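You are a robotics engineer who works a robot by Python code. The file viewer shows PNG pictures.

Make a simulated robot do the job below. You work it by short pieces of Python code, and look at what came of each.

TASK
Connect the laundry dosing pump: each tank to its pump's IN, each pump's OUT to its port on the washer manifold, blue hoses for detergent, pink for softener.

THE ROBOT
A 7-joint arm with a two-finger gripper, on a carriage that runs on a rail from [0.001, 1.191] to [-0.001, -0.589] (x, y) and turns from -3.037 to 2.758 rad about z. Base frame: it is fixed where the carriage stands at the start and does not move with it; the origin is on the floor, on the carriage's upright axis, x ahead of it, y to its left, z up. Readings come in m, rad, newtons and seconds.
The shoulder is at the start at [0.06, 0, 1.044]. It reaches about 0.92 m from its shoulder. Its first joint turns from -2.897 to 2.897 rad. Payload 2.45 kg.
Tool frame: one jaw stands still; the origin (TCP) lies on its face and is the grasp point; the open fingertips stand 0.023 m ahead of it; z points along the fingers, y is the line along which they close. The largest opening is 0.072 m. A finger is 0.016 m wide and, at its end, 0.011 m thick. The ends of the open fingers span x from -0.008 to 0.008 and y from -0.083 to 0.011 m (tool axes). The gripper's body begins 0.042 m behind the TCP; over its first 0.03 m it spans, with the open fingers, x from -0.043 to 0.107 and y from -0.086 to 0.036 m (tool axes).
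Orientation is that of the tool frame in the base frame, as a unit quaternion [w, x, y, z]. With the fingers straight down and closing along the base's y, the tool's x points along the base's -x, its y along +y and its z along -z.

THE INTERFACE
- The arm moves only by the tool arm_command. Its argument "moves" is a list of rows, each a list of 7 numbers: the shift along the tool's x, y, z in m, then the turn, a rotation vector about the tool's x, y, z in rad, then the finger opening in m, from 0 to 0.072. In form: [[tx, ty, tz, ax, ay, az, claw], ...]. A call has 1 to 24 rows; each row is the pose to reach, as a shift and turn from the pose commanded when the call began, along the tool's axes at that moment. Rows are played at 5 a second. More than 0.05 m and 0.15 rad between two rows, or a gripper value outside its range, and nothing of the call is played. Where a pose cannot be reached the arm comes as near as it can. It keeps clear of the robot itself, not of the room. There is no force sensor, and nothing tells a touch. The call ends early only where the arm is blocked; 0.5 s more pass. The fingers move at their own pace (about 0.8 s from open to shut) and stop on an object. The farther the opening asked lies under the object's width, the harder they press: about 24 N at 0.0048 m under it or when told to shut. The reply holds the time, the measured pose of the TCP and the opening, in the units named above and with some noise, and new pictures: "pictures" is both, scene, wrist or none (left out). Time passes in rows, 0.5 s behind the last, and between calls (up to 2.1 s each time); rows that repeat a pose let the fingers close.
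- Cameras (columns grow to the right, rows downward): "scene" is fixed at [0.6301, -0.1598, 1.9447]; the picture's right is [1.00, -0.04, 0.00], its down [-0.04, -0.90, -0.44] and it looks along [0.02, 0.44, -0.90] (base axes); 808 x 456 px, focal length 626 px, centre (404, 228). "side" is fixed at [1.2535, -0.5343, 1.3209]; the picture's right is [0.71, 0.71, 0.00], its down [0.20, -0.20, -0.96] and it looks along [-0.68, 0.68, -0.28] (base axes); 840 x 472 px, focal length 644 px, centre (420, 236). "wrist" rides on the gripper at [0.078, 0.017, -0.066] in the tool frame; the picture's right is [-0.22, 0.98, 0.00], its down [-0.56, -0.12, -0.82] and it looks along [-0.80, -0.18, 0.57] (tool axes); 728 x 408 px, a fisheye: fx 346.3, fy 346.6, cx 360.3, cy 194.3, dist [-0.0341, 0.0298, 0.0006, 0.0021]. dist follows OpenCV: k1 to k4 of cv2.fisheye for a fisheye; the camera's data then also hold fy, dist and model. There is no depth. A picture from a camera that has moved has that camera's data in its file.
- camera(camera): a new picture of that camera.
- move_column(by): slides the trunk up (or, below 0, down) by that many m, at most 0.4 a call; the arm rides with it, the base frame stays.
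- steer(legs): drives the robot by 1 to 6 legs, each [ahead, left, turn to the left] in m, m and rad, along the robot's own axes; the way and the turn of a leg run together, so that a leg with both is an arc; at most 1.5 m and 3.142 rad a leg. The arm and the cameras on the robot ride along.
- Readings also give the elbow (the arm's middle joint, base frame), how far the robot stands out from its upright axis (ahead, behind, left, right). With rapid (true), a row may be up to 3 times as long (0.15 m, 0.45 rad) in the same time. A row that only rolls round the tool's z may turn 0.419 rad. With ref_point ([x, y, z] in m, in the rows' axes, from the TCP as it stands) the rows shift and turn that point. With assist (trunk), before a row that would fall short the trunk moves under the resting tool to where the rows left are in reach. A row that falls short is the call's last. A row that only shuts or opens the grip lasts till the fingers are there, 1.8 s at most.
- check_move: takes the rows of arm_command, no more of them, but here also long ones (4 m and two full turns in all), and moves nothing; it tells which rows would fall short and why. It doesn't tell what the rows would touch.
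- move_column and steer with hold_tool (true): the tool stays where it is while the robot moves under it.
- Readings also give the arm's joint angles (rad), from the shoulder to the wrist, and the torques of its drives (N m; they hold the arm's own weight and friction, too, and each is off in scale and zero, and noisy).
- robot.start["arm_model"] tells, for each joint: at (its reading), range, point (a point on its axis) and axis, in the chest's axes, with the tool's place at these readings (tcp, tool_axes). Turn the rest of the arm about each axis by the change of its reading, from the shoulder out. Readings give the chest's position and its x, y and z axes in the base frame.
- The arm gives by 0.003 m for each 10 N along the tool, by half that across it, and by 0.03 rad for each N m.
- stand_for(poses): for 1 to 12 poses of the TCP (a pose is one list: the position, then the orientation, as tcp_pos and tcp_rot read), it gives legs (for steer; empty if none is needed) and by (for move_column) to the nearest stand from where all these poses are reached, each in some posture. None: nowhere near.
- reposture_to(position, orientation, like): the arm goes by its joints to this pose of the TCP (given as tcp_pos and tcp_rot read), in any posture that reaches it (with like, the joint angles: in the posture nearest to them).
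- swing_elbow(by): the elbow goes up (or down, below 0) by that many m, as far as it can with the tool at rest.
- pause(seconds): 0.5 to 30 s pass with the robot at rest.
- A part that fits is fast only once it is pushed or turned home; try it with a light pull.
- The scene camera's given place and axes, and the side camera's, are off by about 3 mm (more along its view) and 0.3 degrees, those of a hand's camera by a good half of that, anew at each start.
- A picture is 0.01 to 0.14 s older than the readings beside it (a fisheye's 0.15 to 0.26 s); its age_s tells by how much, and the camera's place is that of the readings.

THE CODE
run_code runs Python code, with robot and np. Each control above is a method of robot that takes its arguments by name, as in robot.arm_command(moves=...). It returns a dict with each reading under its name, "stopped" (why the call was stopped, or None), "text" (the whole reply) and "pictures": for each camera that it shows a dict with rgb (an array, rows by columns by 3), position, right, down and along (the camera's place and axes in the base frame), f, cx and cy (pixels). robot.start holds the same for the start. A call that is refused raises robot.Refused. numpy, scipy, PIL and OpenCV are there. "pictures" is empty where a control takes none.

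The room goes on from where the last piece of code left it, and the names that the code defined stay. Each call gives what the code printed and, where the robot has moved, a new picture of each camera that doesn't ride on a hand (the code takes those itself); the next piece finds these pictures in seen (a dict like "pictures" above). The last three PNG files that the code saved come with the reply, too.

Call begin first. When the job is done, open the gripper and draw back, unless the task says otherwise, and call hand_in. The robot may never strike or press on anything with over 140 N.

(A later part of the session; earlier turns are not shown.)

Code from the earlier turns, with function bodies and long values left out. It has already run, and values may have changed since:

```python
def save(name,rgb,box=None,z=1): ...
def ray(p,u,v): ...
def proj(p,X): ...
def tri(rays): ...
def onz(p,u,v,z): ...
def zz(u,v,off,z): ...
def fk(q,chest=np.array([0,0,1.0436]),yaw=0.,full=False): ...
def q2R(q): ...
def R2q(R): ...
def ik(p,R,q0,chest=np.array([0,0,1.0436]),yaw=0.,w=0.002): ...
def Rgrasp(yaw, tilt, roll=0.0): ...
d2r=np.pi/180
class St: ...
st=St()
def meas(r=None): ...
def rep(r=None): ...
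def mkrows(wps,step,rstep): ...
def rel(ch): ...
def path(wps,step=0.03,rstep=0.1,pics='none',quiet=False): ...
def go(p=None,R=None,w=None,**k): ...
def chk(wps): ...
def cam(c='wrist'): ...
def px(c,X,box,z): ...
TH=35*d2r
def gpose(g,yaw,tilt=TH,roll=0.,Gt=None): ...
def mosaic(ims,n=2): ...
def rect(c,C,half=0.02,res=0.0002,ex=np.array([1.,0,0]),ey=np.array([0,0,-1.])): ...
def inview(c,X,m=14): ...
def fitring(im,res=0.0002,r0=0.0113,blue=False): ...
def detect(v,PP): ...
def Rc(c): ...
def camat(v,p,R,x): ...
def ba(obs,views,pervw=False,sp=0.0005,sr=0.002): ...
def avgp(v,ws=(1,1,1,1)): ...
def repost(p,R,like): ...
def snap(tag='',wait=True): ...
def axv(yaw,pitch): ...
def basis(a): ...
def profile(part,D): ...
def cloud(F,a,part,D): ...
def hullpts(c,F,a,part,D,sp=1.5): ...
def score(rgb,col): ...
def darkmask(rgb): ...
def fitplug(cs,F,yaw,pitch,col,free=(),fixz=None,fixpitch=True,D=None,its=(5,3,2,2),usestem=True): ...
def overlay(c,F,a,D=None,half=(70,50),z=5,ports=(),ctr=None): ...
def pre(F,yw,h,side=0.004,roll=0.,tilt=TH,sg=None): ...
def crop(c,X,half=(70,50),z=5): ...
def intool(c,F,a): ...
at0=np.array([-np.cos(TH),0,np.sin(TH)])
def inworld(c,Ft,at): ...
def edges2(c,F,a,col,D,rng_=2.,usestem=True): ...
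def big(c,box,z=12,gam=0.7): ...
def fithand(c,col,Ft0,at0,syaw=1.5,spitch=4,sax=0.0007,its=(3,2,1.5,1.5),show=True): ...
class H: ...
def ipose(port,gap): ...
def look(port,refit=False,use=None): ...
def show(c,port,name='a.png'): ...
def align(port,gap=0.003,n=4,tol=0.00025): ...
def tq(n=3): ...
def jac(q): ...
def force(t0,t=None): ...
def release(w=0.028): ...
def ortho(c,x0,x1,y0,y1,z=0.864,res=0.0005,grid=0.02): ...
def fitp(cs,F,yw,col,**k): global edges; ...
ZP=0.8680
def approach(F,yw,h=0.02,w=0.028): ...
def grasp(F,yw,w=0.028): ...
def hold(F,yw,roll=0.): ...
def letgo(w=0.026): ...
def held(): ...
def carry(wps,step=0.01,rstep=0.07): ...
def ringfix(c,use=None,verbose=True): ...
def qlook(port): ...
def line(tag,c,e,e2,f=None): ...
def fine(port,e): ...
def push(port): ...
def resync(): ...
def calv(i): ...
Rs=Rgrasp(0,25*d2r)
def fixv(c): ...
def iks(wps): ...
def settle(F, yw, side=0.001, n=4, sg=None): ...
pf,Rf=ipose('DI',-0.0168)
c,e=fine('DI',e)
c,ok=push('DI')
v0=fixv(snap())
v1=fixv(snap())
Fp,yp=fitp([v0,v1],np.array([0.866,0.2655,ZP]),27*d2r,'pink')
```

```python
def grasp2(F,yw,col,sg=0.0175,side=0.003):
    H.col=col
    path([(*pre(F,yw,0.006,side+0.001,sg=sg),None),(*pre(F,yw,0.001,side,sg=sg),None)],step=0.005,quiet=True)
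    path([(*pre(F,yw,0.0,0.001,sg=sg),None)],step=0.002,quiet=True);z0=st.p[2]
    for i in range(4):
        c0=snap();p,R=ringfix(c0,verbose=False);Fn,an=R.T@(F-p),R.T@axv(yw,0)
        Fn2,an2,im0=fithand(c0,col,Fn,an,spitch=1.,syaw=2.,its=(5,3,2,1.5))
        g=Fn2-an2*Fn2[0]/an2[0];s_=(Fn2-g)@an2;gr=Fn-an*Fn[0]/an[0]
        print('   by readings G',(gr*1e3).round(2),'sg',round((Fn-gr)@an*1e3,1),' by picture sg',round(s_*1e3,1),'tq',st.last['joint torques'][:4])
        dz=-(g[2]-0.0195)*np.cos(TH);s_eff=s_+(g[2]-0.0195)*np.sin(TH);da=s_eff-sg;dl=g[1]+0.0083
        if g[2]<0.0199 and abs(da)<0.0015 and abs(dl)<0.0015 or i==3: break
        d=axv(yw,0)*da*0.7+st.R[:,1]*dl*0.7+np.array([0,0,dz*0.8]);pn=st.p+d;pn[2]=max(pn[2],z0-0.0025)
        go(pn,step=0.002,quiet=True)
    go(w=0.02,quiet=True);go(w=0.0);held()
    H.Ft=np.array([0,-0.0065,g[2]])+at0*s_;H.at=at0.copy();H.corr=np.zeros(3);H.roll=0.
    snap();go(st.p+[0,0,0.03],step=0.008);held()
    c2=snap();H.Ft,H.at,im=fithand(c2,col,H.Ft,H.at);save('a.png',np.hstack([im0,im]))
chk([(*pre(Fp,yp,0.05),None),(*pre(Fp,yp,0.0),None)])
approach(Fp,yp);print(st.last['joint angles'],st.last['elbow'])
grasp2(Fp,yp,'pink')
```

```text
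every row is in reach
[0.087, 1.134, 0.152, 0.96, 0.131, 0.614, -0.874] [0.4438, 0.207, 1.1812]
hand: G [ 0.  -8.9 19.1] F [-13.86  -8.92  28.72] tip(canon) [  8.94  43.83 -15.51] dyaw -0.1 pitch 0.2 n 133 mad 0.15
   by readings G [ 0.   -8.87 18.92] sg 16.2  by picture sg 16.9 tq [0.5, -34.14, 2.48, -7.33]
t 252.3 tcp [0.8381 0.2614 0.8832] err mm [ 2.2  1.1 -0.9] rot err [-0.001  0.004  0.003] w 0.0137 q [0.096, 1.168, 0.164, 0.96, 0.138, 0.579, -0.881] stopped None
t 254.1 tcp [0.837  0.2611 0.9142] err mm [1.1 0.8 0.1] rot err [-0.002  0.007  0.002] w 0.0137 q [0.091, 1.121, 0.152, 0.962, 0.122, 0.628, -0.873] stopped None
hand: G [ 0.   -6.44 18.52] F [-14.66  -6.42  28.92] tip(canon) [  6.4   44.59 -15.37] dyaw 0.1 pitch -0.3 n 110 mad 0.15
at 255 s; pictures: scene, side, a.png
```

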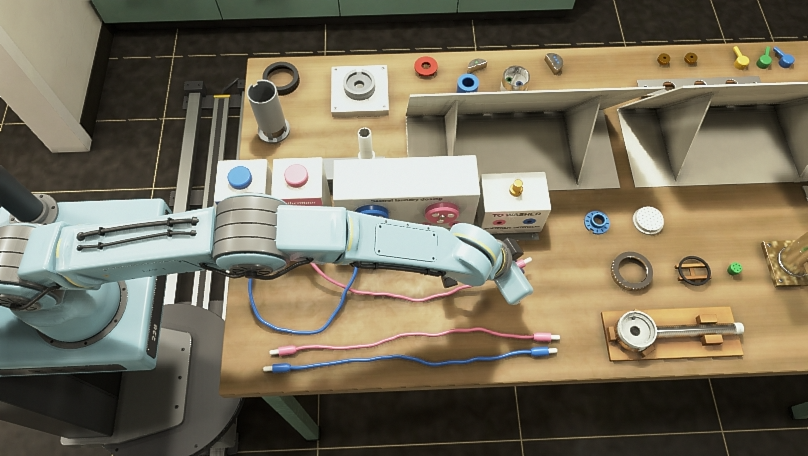

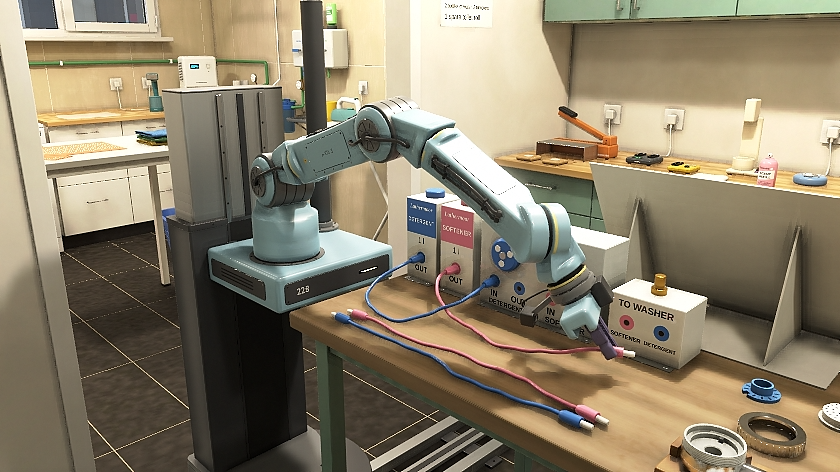

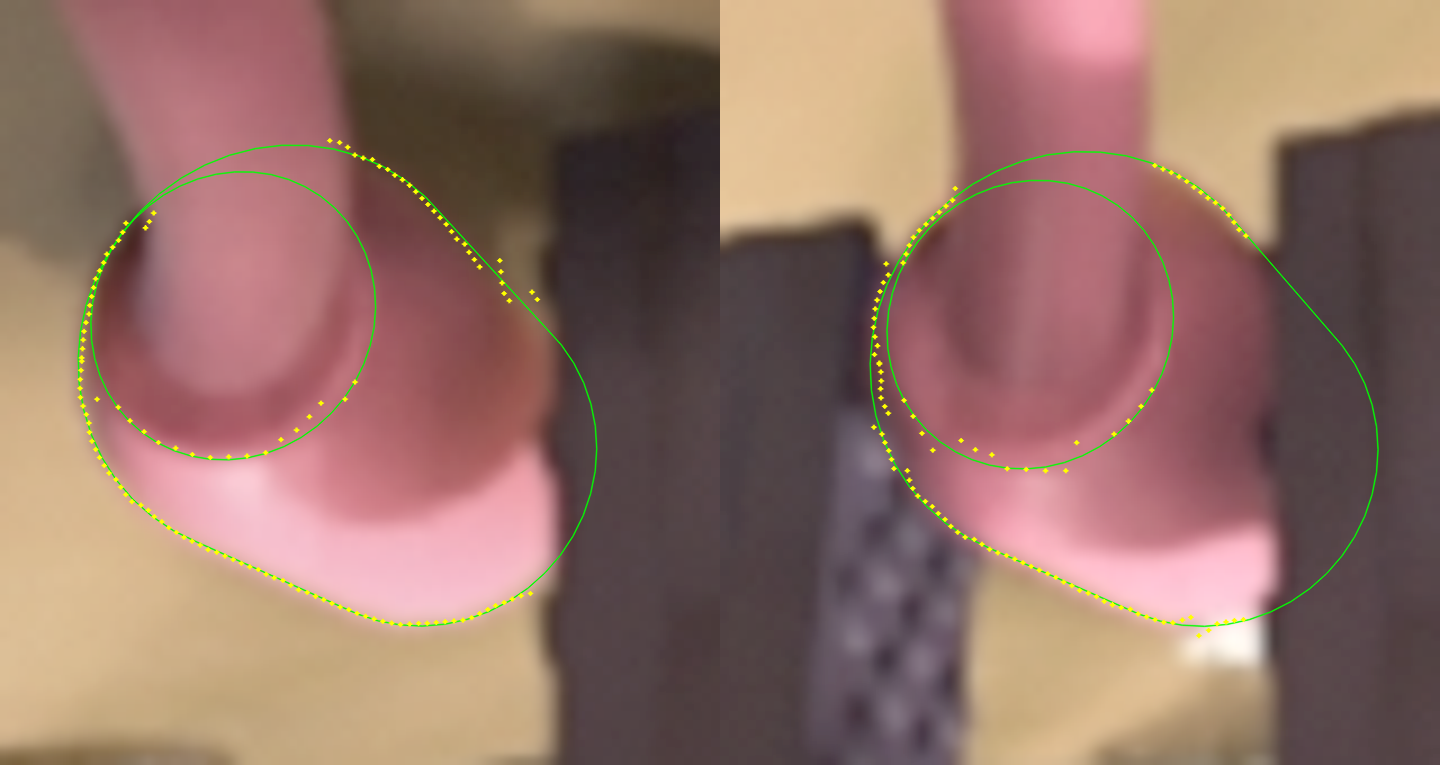

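```python
wp=[hold([0.835,0.28,0.912],45*d2r),hold([0.76,0.295,0.914],70*d2r),hold([0.689,0.30,0.912],90*d2r)]
chk(wp);carry(wp)
c,e=look('SI');H.Ft,H.at=c['fit']
go(*ipose('SI',0.012),step=0.008,quiet=True);held();c,e=look('SI')
go(*ipose('SI',0.004),step=0.003,quiet=True);held();c,e=look('SI');show(c,'SI')
```

```text
every row is in reach
  at [0.8116 0.2647 0.9276] w 0.0137 q [0.213, 1.11, 0.353, 0.991, 0.037, 0.794, -1.267]
  at [0.7449 0.2711 0.9299] w 0.0137 q [0.339, 1.058, 0.506, 1.169, -0.04, 0.965, -1.721]
  at [0.6822 0.2698 0.9262] w 0.0137 q [0.424, 1.023, 0.597, 1.318, -0.161, 1.1, -2.019]
rings {'tS': 57, 'DI': 50, 'DO': 72, 'SI': 7, 'SO': 38, 'mS': 72} fix [ 0.39  0.39  0.6   0.21 -1.28 -0.21] mad 0.11
hand: G [-0.   -6.51 18.55] F [-14.82  -6.58  28.93] tip(canon) [  6.65  44.73 -15.2 ] dyaw -0.2 pitch -0.0 n 108 mad 0.13
tip-port mm [ -0.23 -30.16   1.19] refit [  0.02 -30.02   1.36] axis [-0.001  1.    -0.004] lag [-0.1 -0.9 -0.6] tq [0.79, -29.52, 7.87, -6.0, 0.59, -0.04, 0.03]
rings {'tS': 22, 'DI': 38, 'DO': 72, 'SI': 10, 'SO': 52, 'mS': 72, 'mD': 72} fix [ 0.06  0.05 -0.38 -0.05  0.86  0.9 ] mad 0.12
hand: G [ 0.   -6.49 18.59] F [-14.66  -6.6   28.93] tip(canon) [  6.69  44.6  -15.34] dyaw -0.3 pitch -0.2 n 112 mad 0.13
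tip-port mm [  0.59 -11.69  -0.74] refit [  0.63 -11.82  -0.88] axis [-0.003  1.     0.002] lag [ 0.8  0.3 -0.8] tq [1.05, -30.49, 7.97, -5.76, 0.49, -0.02, 0.02]
rings {'DI': 40, 'DO': 72, 'SO': 70, 'mS': 72, 'mD': 72} fix [ 0.54 -0.24  0.14  0.05  0.95  0.7 ] mad 0.12
hand: G [ 0.   -6.45 18.55] F [-14.61  -6.52  28.81] tip(canon) [  6.58  44.49 -15.24] dyaw -0.2 pitch -0.1 n 113 mad 0.12
tip-port mm [ 1.22 -2.94  0.08] refit [ 1.15 -3.18  0.04] axis [-0.003  1.     0.001] lag [1.4 1.  0.1] tq [0.52, -29.96, 8.56, -5.82, 0.52, 0.01, 0.04]
at 263 s; pictures: scene, side, a.png
```

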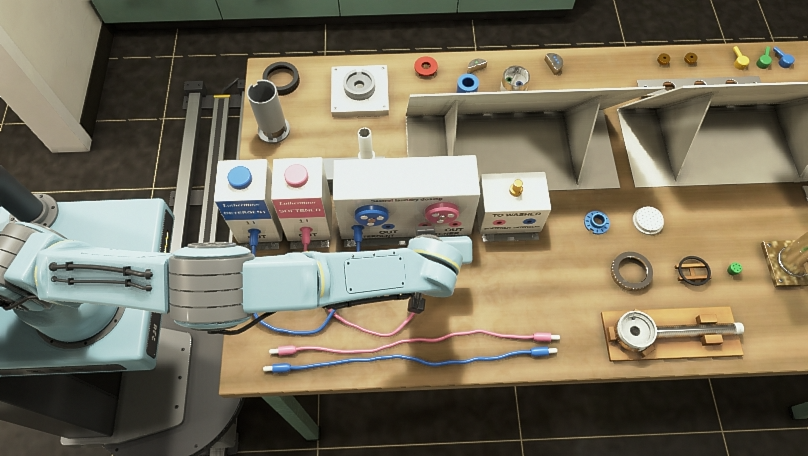

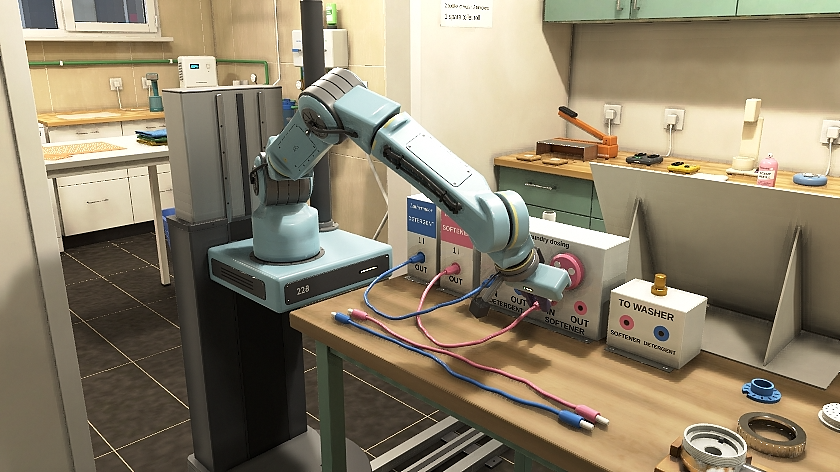

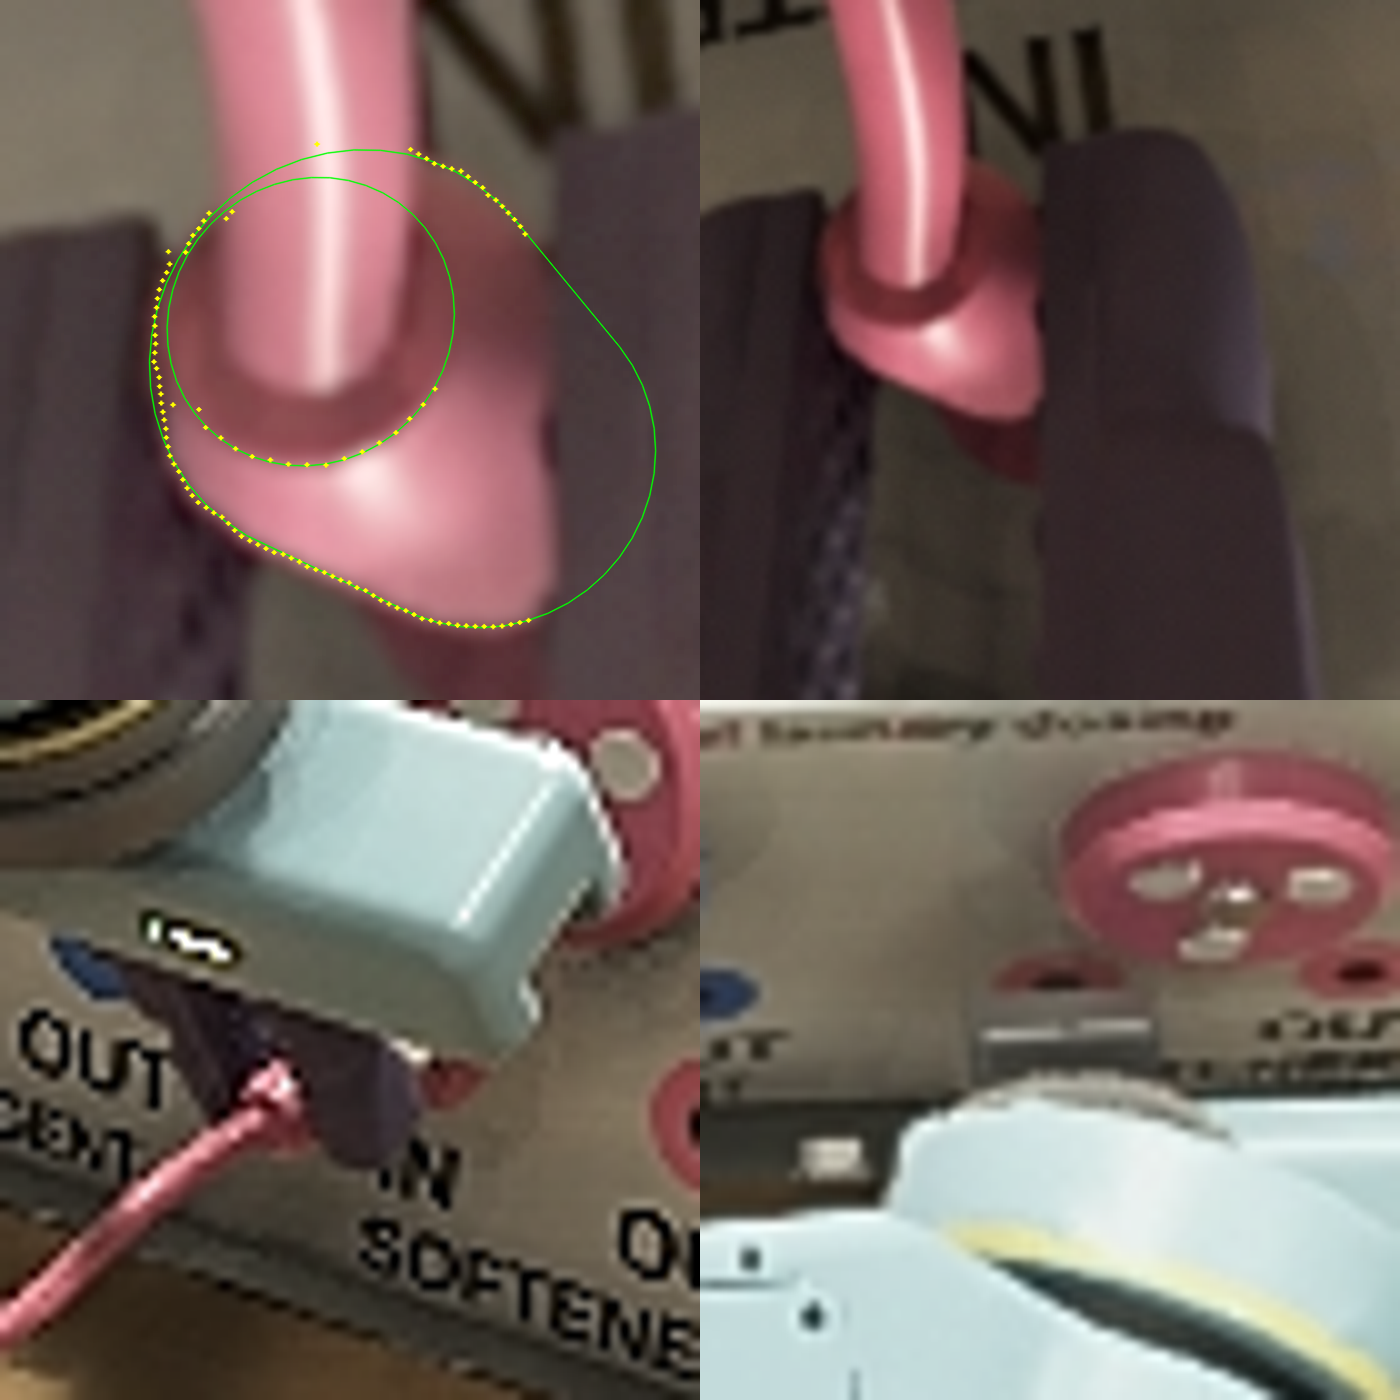

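```python
c,e=fine('SI',e)
c,ok=push('SI');print(ok);show(c,'SI')
```

```text
gap 2.0 tip [-0.21 -0.67  0.9 ] refit [-0.28 -0.89  0.87] ax [-0.003  0.   ] w 0.0137 
gap 1.5 tip [-0.16 -0.73 -0.3 ] refit [-0.25 -1.05 -0.35] ax [-0.003 -0.001] w 0.0137 
d 5 tip [0.08 4.74 0.01] refit [0.07 4.28 0.02] ax [-0.001 -0.001] w 0.0137 F [0.2 1.4 0.3]
d 10 tip [ 0.1  10.27 -0.04] refit [0.14 9.81 0.02] ax [-0.001  0.003] w 0.0137 F [ 0.5  2.3 -1.2]
d 14 tip [ 0.1  11.24 -0.04] refit [ 0.06 10.82  0.01] ax [-0.002  0.   ] w 0.0137 F [ 1.2  6.1 -0.3]
d 18 tip [ 0.15 12.81 -0.03] refit [ 0.06 12.38  0.01] ax [-0.001 -0.007] w 0.0137 F [ 2.6 11.3  3.2]
d 20 tip [ 0.12 15.55 -0.06] refit [ 0.05 14.93  0.01] ax [ 0.003 -0.003] w 0.0137 F [ 0.5  9.2 -0.2]
d 22 tip [ 0.15 17.12 -0.08] refit [ 0.02 16.63 -0.04] ax [-0.001 -0.006] w 0.0137 F [ 2.9 10.   2.3]
d 24 tip [ 0.17 17.14 -0.08] refit [ 0.08 16.55 -0.05] ax [ 0.001 -0.007] w 0.0137 F [ 3.4 13.3  3.7]
d 17.1 tip [ 0.13 17.14 -0.02] refit [ 0.08 16.68 -0.03] ax [-0.004  0.001] w 0.0137 F [ 2.2  1.8 -1.1]
d 14.6 tip [ 0.11 17.11 -0.01] refit [ 0.05 16.59  0.01] ax [-0.006  0.003] w 0.0137 F [ 1.4 -3.5 -0.6]
d 17.1 tip [ 0.13 17.1  -0.02] refit [ 0.05 16.63 -0.  ] ax [-0.006  0.002] w 0.0137 F [2.3 0.1 0.1]
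True
at 280 s; pictures: scene, side, a.png
```

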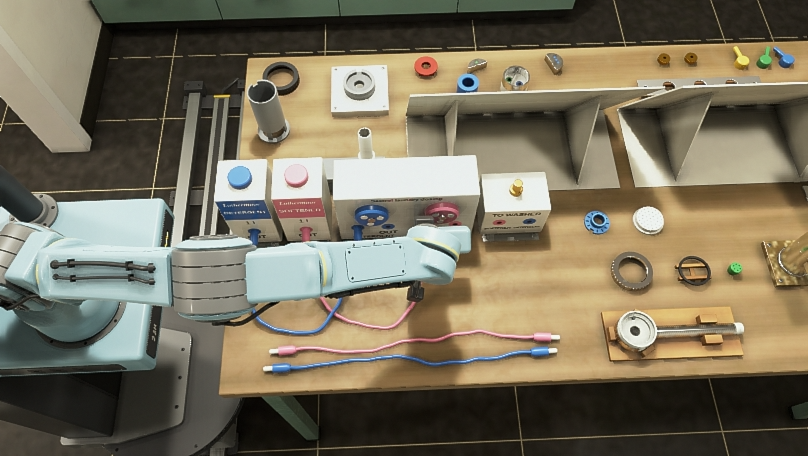

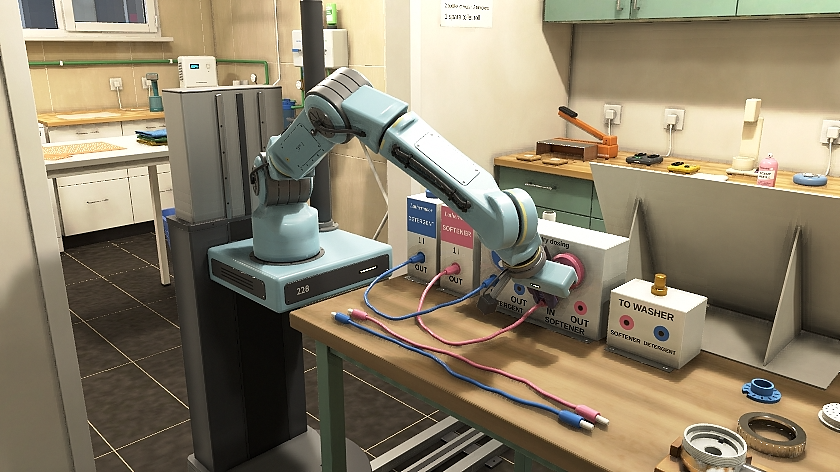

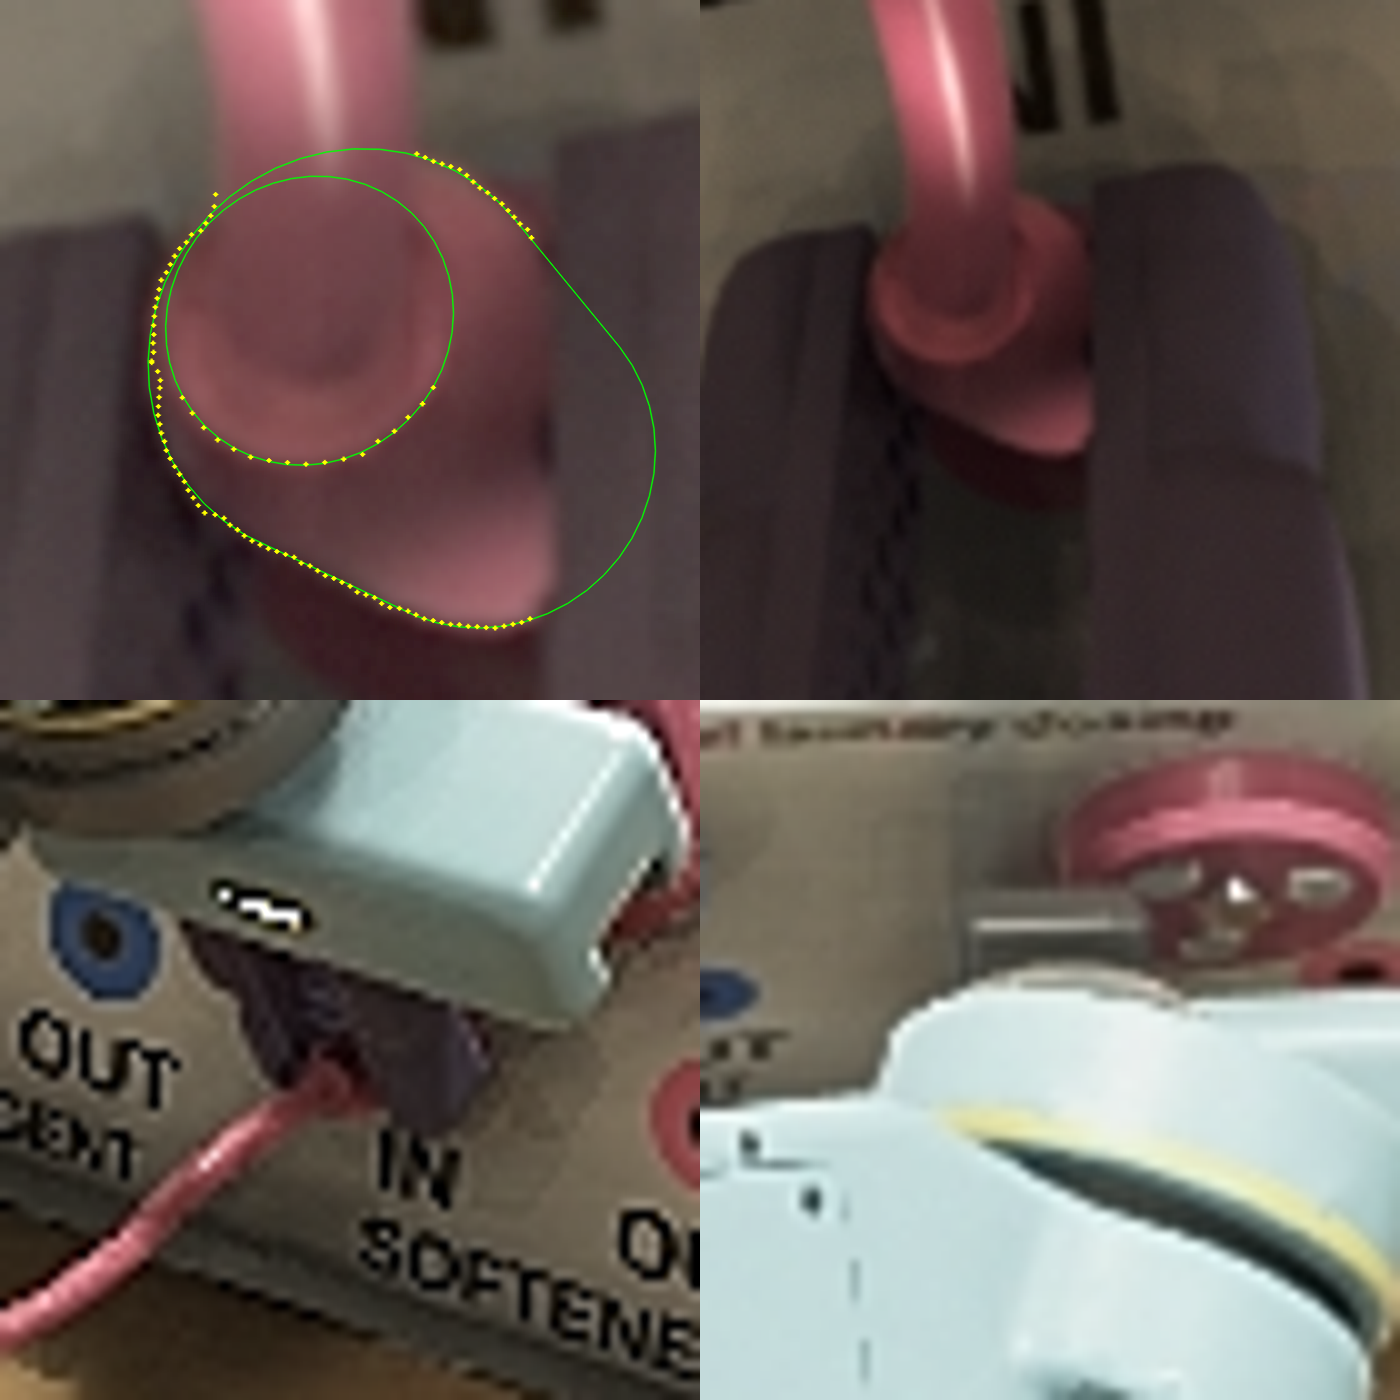

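```python
release()
go(*gpose([0.72,0.25,1.06],60*d2r,25*d2r),0.022)
Sc=cam('scene');save('a.png',ortho(Sc,0.32,1.04,0.04,0.36,0.864,0.0005))
save('b.png',crop(cam('side'),[0.62,0.2,0.88],(200,110),3))
```

```text
t 284.1 tcp [0.6796 0.2633 0.982 ] err mm [1.4 1.5 0.3] rot err [0.001 0.003 0.004] w 0.0273 q [0.442, 0.944, 0.616, 1.293, -0.192, 1.222, -2.028] stopped None
t 285.7 tcp [0.711  0.2451 1.0805] err mm [ 1.7 -1.4  2.6] rot err [ 0.    -0.001  0.   ] w 0.0215 q [0.293, 0.749, 0.386, 1.213, -0.178, 1.18, -1.463] stopped None
at 286 s; pictures: scene, side, a.png, b.png
```

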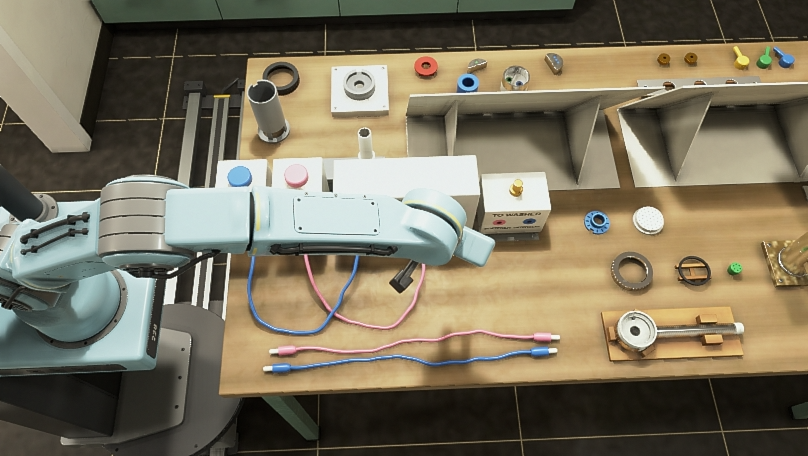

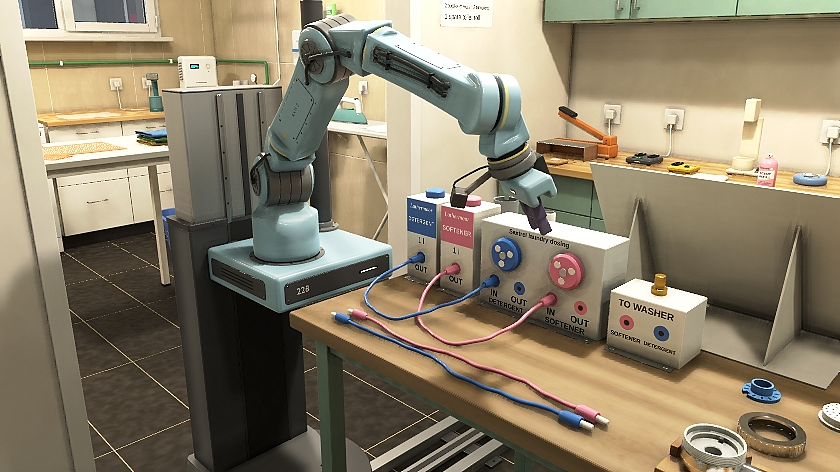

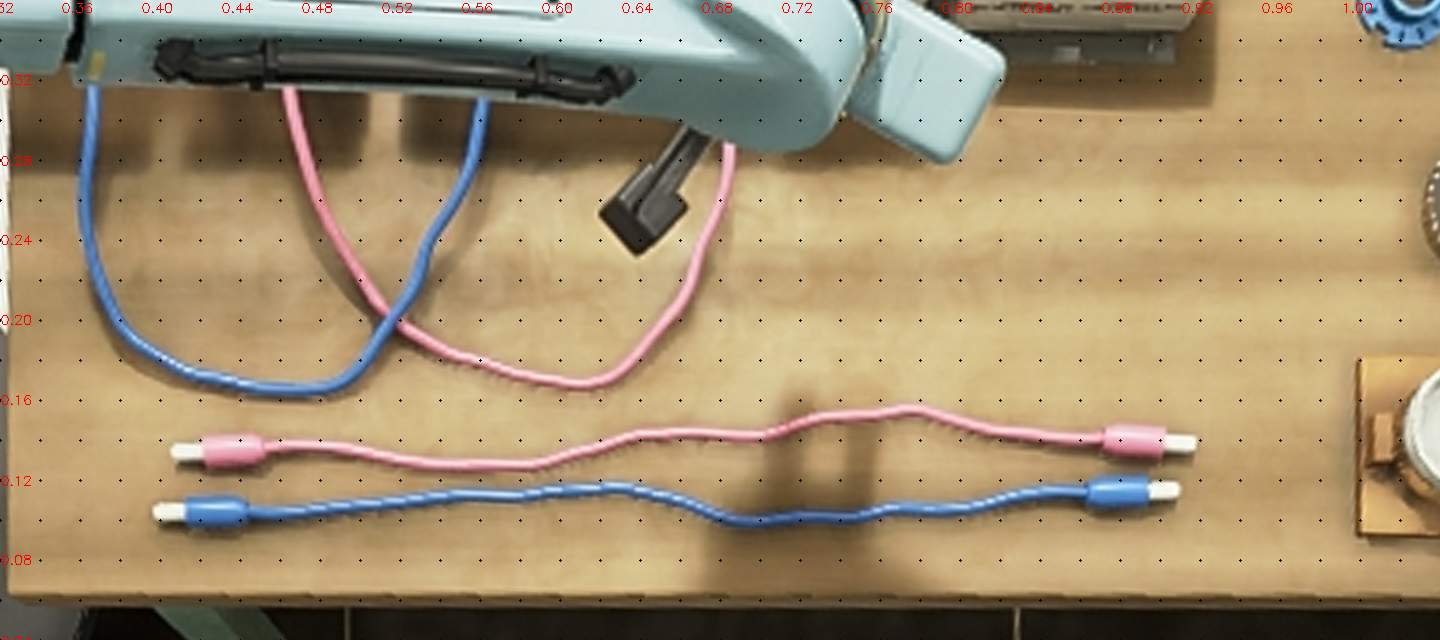

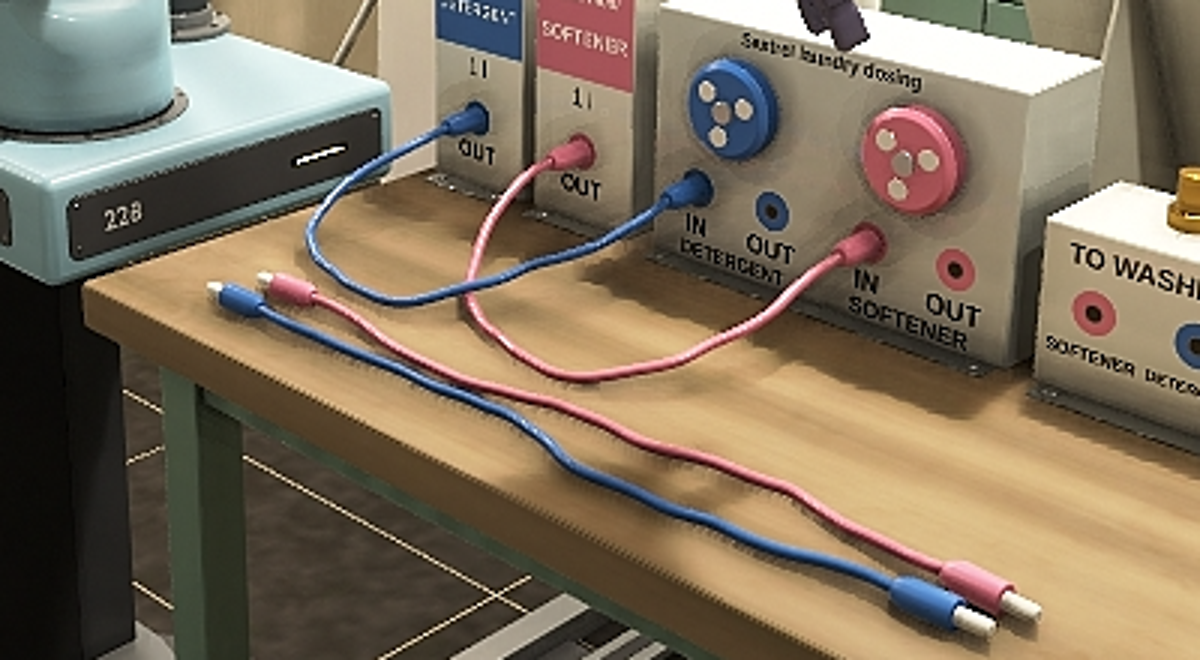

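```python
wp=[([0.78,0.19,1.0],Rgrasp(20*d2r,25*d2r),0.022),([0.812,0.156,0.93],Rs,0.022)]
chk(wp+[([0.812,0.156,0.8862],Rs,None),([0.812,0.215,0.8862],Rs,None)]);path(wp)
go([0.812,0.156,0.91],step=0.01)
v=fixv(snap());save('b.png',ortho(v,0.74,0.97,0.06,0.24,0.8635,0.0003));print(v['fixed'][0])
```

```text
every row is in reach
t 288.3 tcp [0.8136 0.1573 0.9296] err mm [ 1.6  1.3 -0.4] rot err [ 0.002 -0.001 -0.002] w 0.0215 q [0.082, 1.068, -0.082, 0.974, -0.017, 0.782, -0.426] stopped None
t 289.0 tcp [0.8131 0.157  0.9108] err mm [1.1 1.  0.8] rot err [-0.    -0.001  0.   ] w 0.0215 q [0.084, 1.093, -0.075, 0.983, -0.007, 0.744, -0.417] stopped None
rings {'mD': 72} fix [-0.84  1.16  0.09  0.08 -0.02  0.67] mad 0.06
[0.8122 0.1575 0.91  ]
at 290 s; pictures: scene, side, b.png
```

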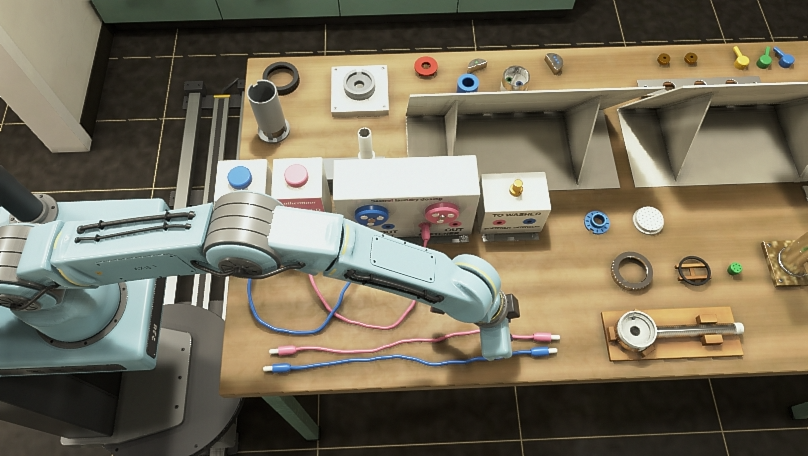

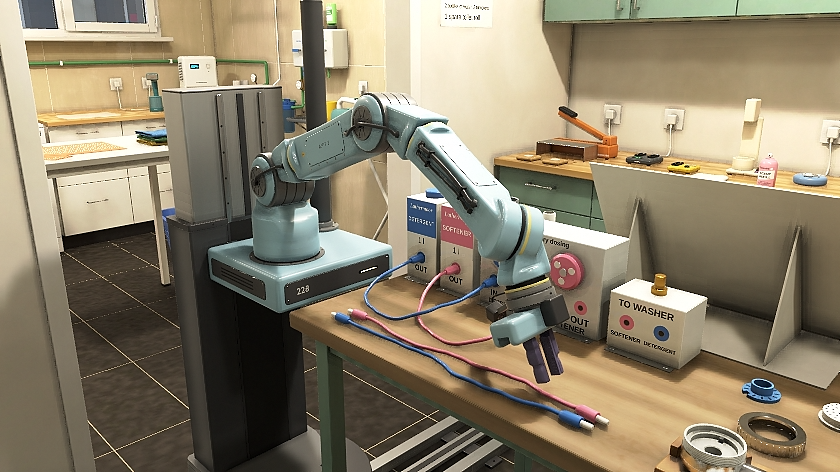

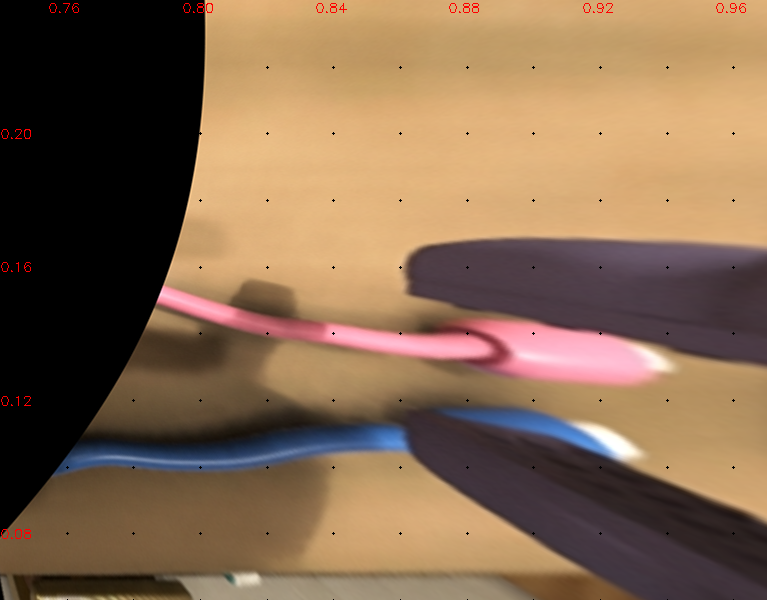

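```python
go([0.812,0.153,0.8885],step=0.006)
v=snap();print(v['pose'][0])
dz=0.8858-v['pose'][0][2]
go(st.p+[0,0,dz*0.8],step=0.003)
go(st.p+[0,0.068,0],step=0.006)
go(st.p+[0,-0.005,0],quiet=True);go(st.p+[0,0,0.05],step=0.015)
Sc=cam('scene');save('a.png',ortho(Sc,0.32,1.04,0.04,0.36,0.864,0.0005))
```

```text
t 290.6 tcp [0.8124 0.1538 0.8887] err mm [0.4 0.8 0.2] rot err [0.002 0.003 0.   ] w 0.0215 q [0.093, 1.124, -0.066, 0.986, 0.003, 0.705, -0.417] stopped None
[0.8129 0.1534 0.8885]
t 291.8 tcp [0.8121 0.1522 0.8868] err mm [ 0.1 -0.8  0.5] rot err [ 0.002 -0.001  0.   ] w 0.0215 q [0.094, 1.126, -0.066, 0.986, 0.005, 0.702, -0.417] stopped None
t 294.4 tcp [0.8127 0.2208 0.8858] err mm [ 0.7 -0.2 -0.5] rot err [-0.    -0.001  0.   ] w 0.0215 q [-0.026, 1.112, -0.11, 1.021, 0.007, 0.674, -0.3] stopped None
t 296.2 tcp [0.8141 0.2175 0.9371] err mm [2.1 1.5 0.8] rot err [-0.    -0.001  0.   ] w 0.0215 q [-0.023, 1.047, -0.119, 1.0, -0.026, 0.775, -0.326] stopped None
at 296 s; pictures: scene, side, a.png
```

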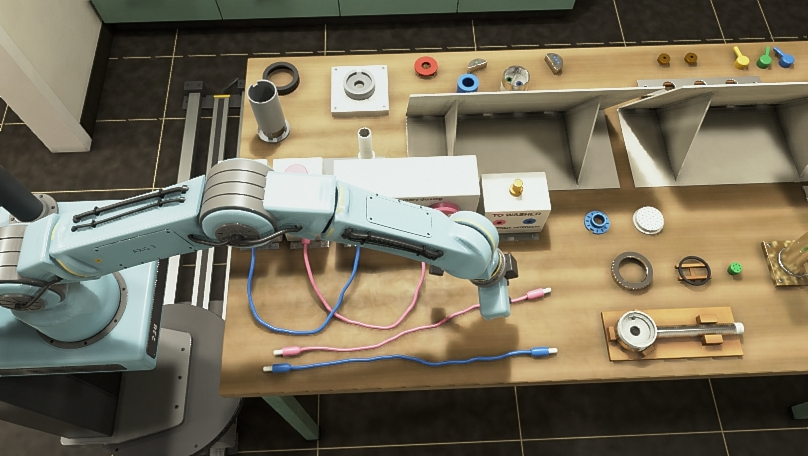

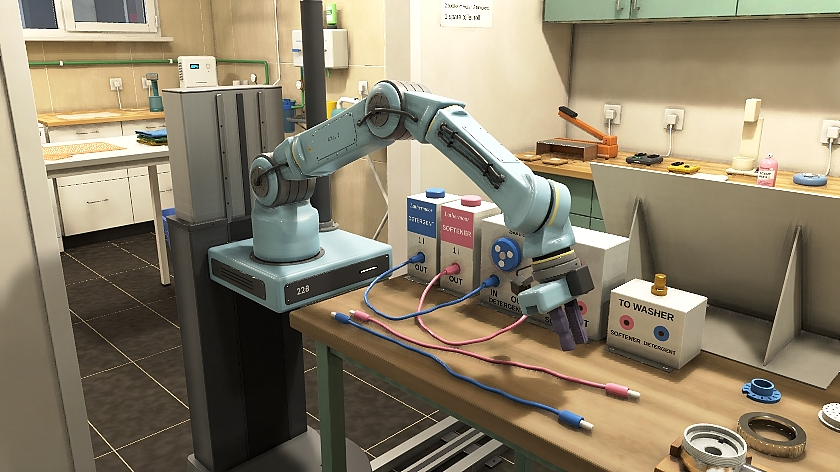

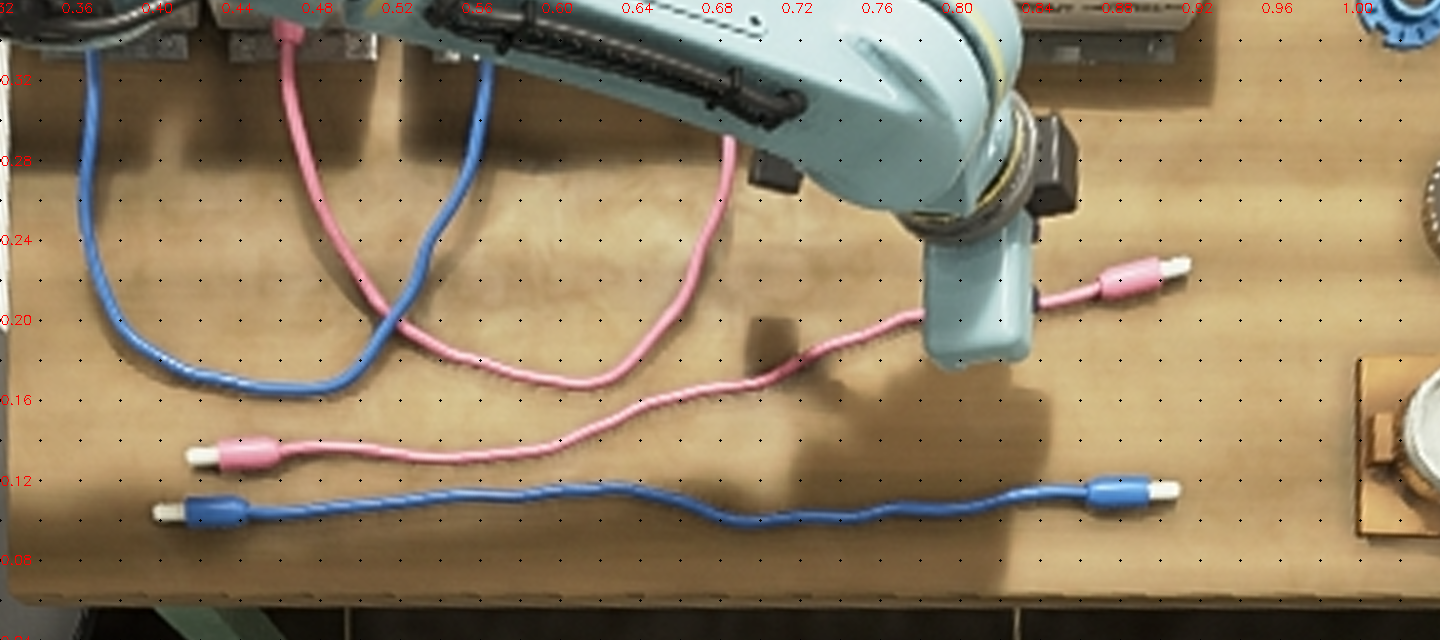

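```python
go(*gpose([0.858,0.205,0.915],35*d2r,27*d2r),0.06)
v0=fixv(snap())
go(*gpose([0.862,0.222,0.905],10*d2r,27*d2r))
v1=fixv(snap())
Fp,yp=fitp([v0,v1],np.array([0.900,0.223,ZP]),15*d2r,'pink')
save('a.png',mosaic([overlay(v0,Fp,axv(yp,0)),overlay(v1,Fp,axv(yp,0))]))
wp=[(*pre(Fp,yp,0.05),None),(*pre(Fp,yp,0),None),hold(Fp+[0,0,0.03],yp),hold([0.87,0.26,0.915],45*d2r,-10*d2r),hold([0.835,0.285,0.915],75*d2r,-20*d2r),hold([0.827,0.30,0.912],90*d2r,-22*d2r),hold([0.827,0.353,0.91],90*d2r,-22*d2r),hold([0.883,0.30,0.91],90*d2r,-40*d2r),hold([0.883,0.353,0.91],90*d2r,-40*d2r)]
chk(wp);iks(wp)
```

```text
t 298.0 tcp [0.8455 0.2068 0.9309] err mm [-0.9  0.8 -1.7] rot err [-0.002 -0.003  0.001] w 0.0596 q [0.148, 1.262, 0.178, 0.55, -0.147, 1.148, -1.117] stopped None
rings {'mS': 72, 'mD': 72} fix [-0.17  0.18  0.85  0.35 -1.08  0.3 ] mad 0.12
t 299.8 tcp [0.8527 0.2271 0.9238] err mm [ 0.8 -0.7  1.2] rot err [ 0.005 -0.001  0.002] w 0.0596 q [0.03, 1.203, -0.005, 0.703, -0.094, 0.904, -0.52] stopped None
rings {'mS': 72, 'mD': 72} fix [-0.56  0.73 -0.44 -0.1  -1.92  0.46] mad 0.11
F [0.8977 0.2221 0.868 ] yaw 14.0 pitch -0.0 {} n [88, 96] mad 0.47
F [0.8979 0.2221 0.868 ] yaw 14.0 pitch -0.0 {} n [88, 96] mad 0.38
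every row is in reach
[ 0.08  1.18  0.1   0.77 -0.04  0.72 -0.59] 0.0 0.0
[ 0.08  1.24  0.11  0.78 -0.01  0.63 -0.59] 0.0 0.0
[ 0.09  1.21  0.11  0.76 -0.03  0.69 -0.6 ] 0.0 0.0
[ 0.21  1.15  0.39  0.9  -0.13  0.7  -1.19] 0.0 0.0
[ 0.35  1.19  0.66  0.98 -0.23  0.78 -1.79] 0.0 0.0
[ 0.33  1.27  0.73  0.82 -0.31  1.03 -2.12] 0.0 0.0
[ 0.26  1.26  0.72  0.85 -0.29  0.95 -2.03] 0.0 0.0
[ 0.32  1.38  0.86  0.69 -0.28  0.8  -2.29] 0.0 0.0
[ 0.25  1.37  0.83  0.72 -0.27  0.71 -2.19] 0.0 0.0
at 300 s; pictures: scene, side, a.png
```

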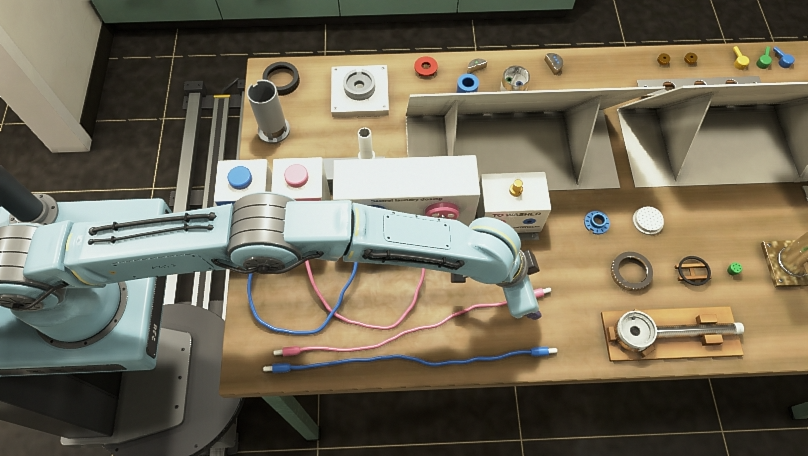

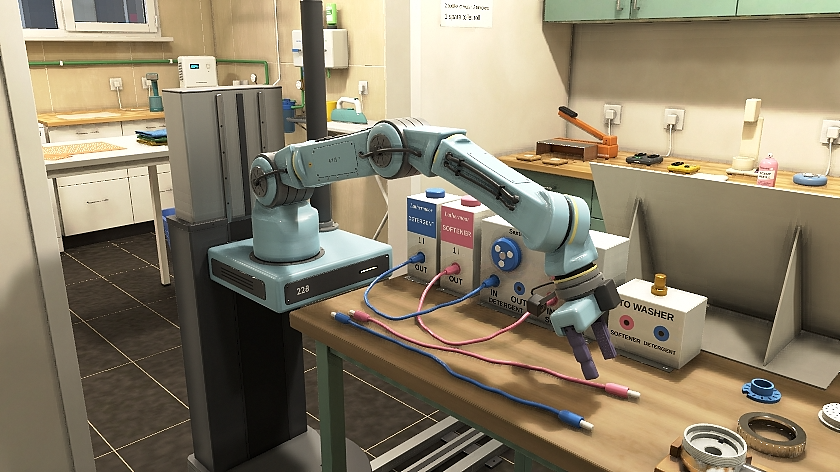

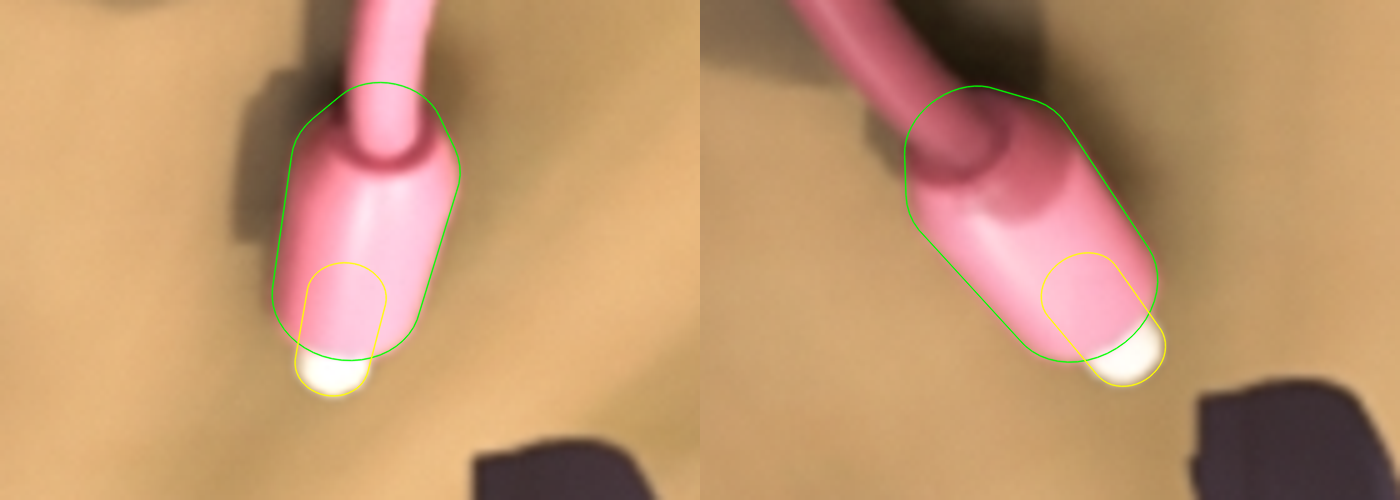

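```python
approach(Fp,yp);print(st.last['joint angles'],st.last['elbow'])
grasp2(Fp,yp,'pink')
```

```text
[0.082, 1.23, 0.101, 0.749, -0.023, 0.682, -0.599] [0.4566, 0.2078, 1.1444]
hand: G [ 0.   -9.73 20.21] F [-14.47  -9.88  30.27] tip(canon) [ 10.01  45.22 -16.44] dyaw -0.5 pitch 0.2 n 137 mad 0.14
   by readings G [ 0.   -9.29 19.91] sg 17.4  by picture sg 17.6 tq [0.92, -36.14, 1.5, -8.14]
hand: G [ 0.   -8.79 19.15] F [-14.55  -8.87  29.29] tip(canon) [  8.93  44.72 -15.61] dyaw -0.2 pitch 0.1 n 131 mad 0.14
   by readings G [-0.   -8.57 18.86] sg 17.3  by picture sg 17.7 tq [0.07, -34.26, 2.35, -7.36]
t 306.8 tcp [0.8683 0.2243 0.8832] err mm [-0.2  1.8 -0.5] rot err [-0.002  0.001  0.003] w 0.0135 q [0.087, 1.26, 0.108, 0.744, -0.017, 0.654, -0.6] stopped None
t 308.5 tcp [0.8698 0.2236 0.9143] err mm [1.3 1.1 0.6] rot err [-0.002  0.001  0.003] w 0.0135 q [0.084, 1.216, 0.099, 0.744, -0.03, 0.705, -0.604] stopped None
hand: G [ 0.   -6.46 19.16] F [-15.5   -6.56  29.75] tip(canon) [  6.66  45.76 -15.3 ] dyaw -0.3 pitch 0.7 n 111 mad 0.13
at 309 s; pictures: scene, side, a.png
```

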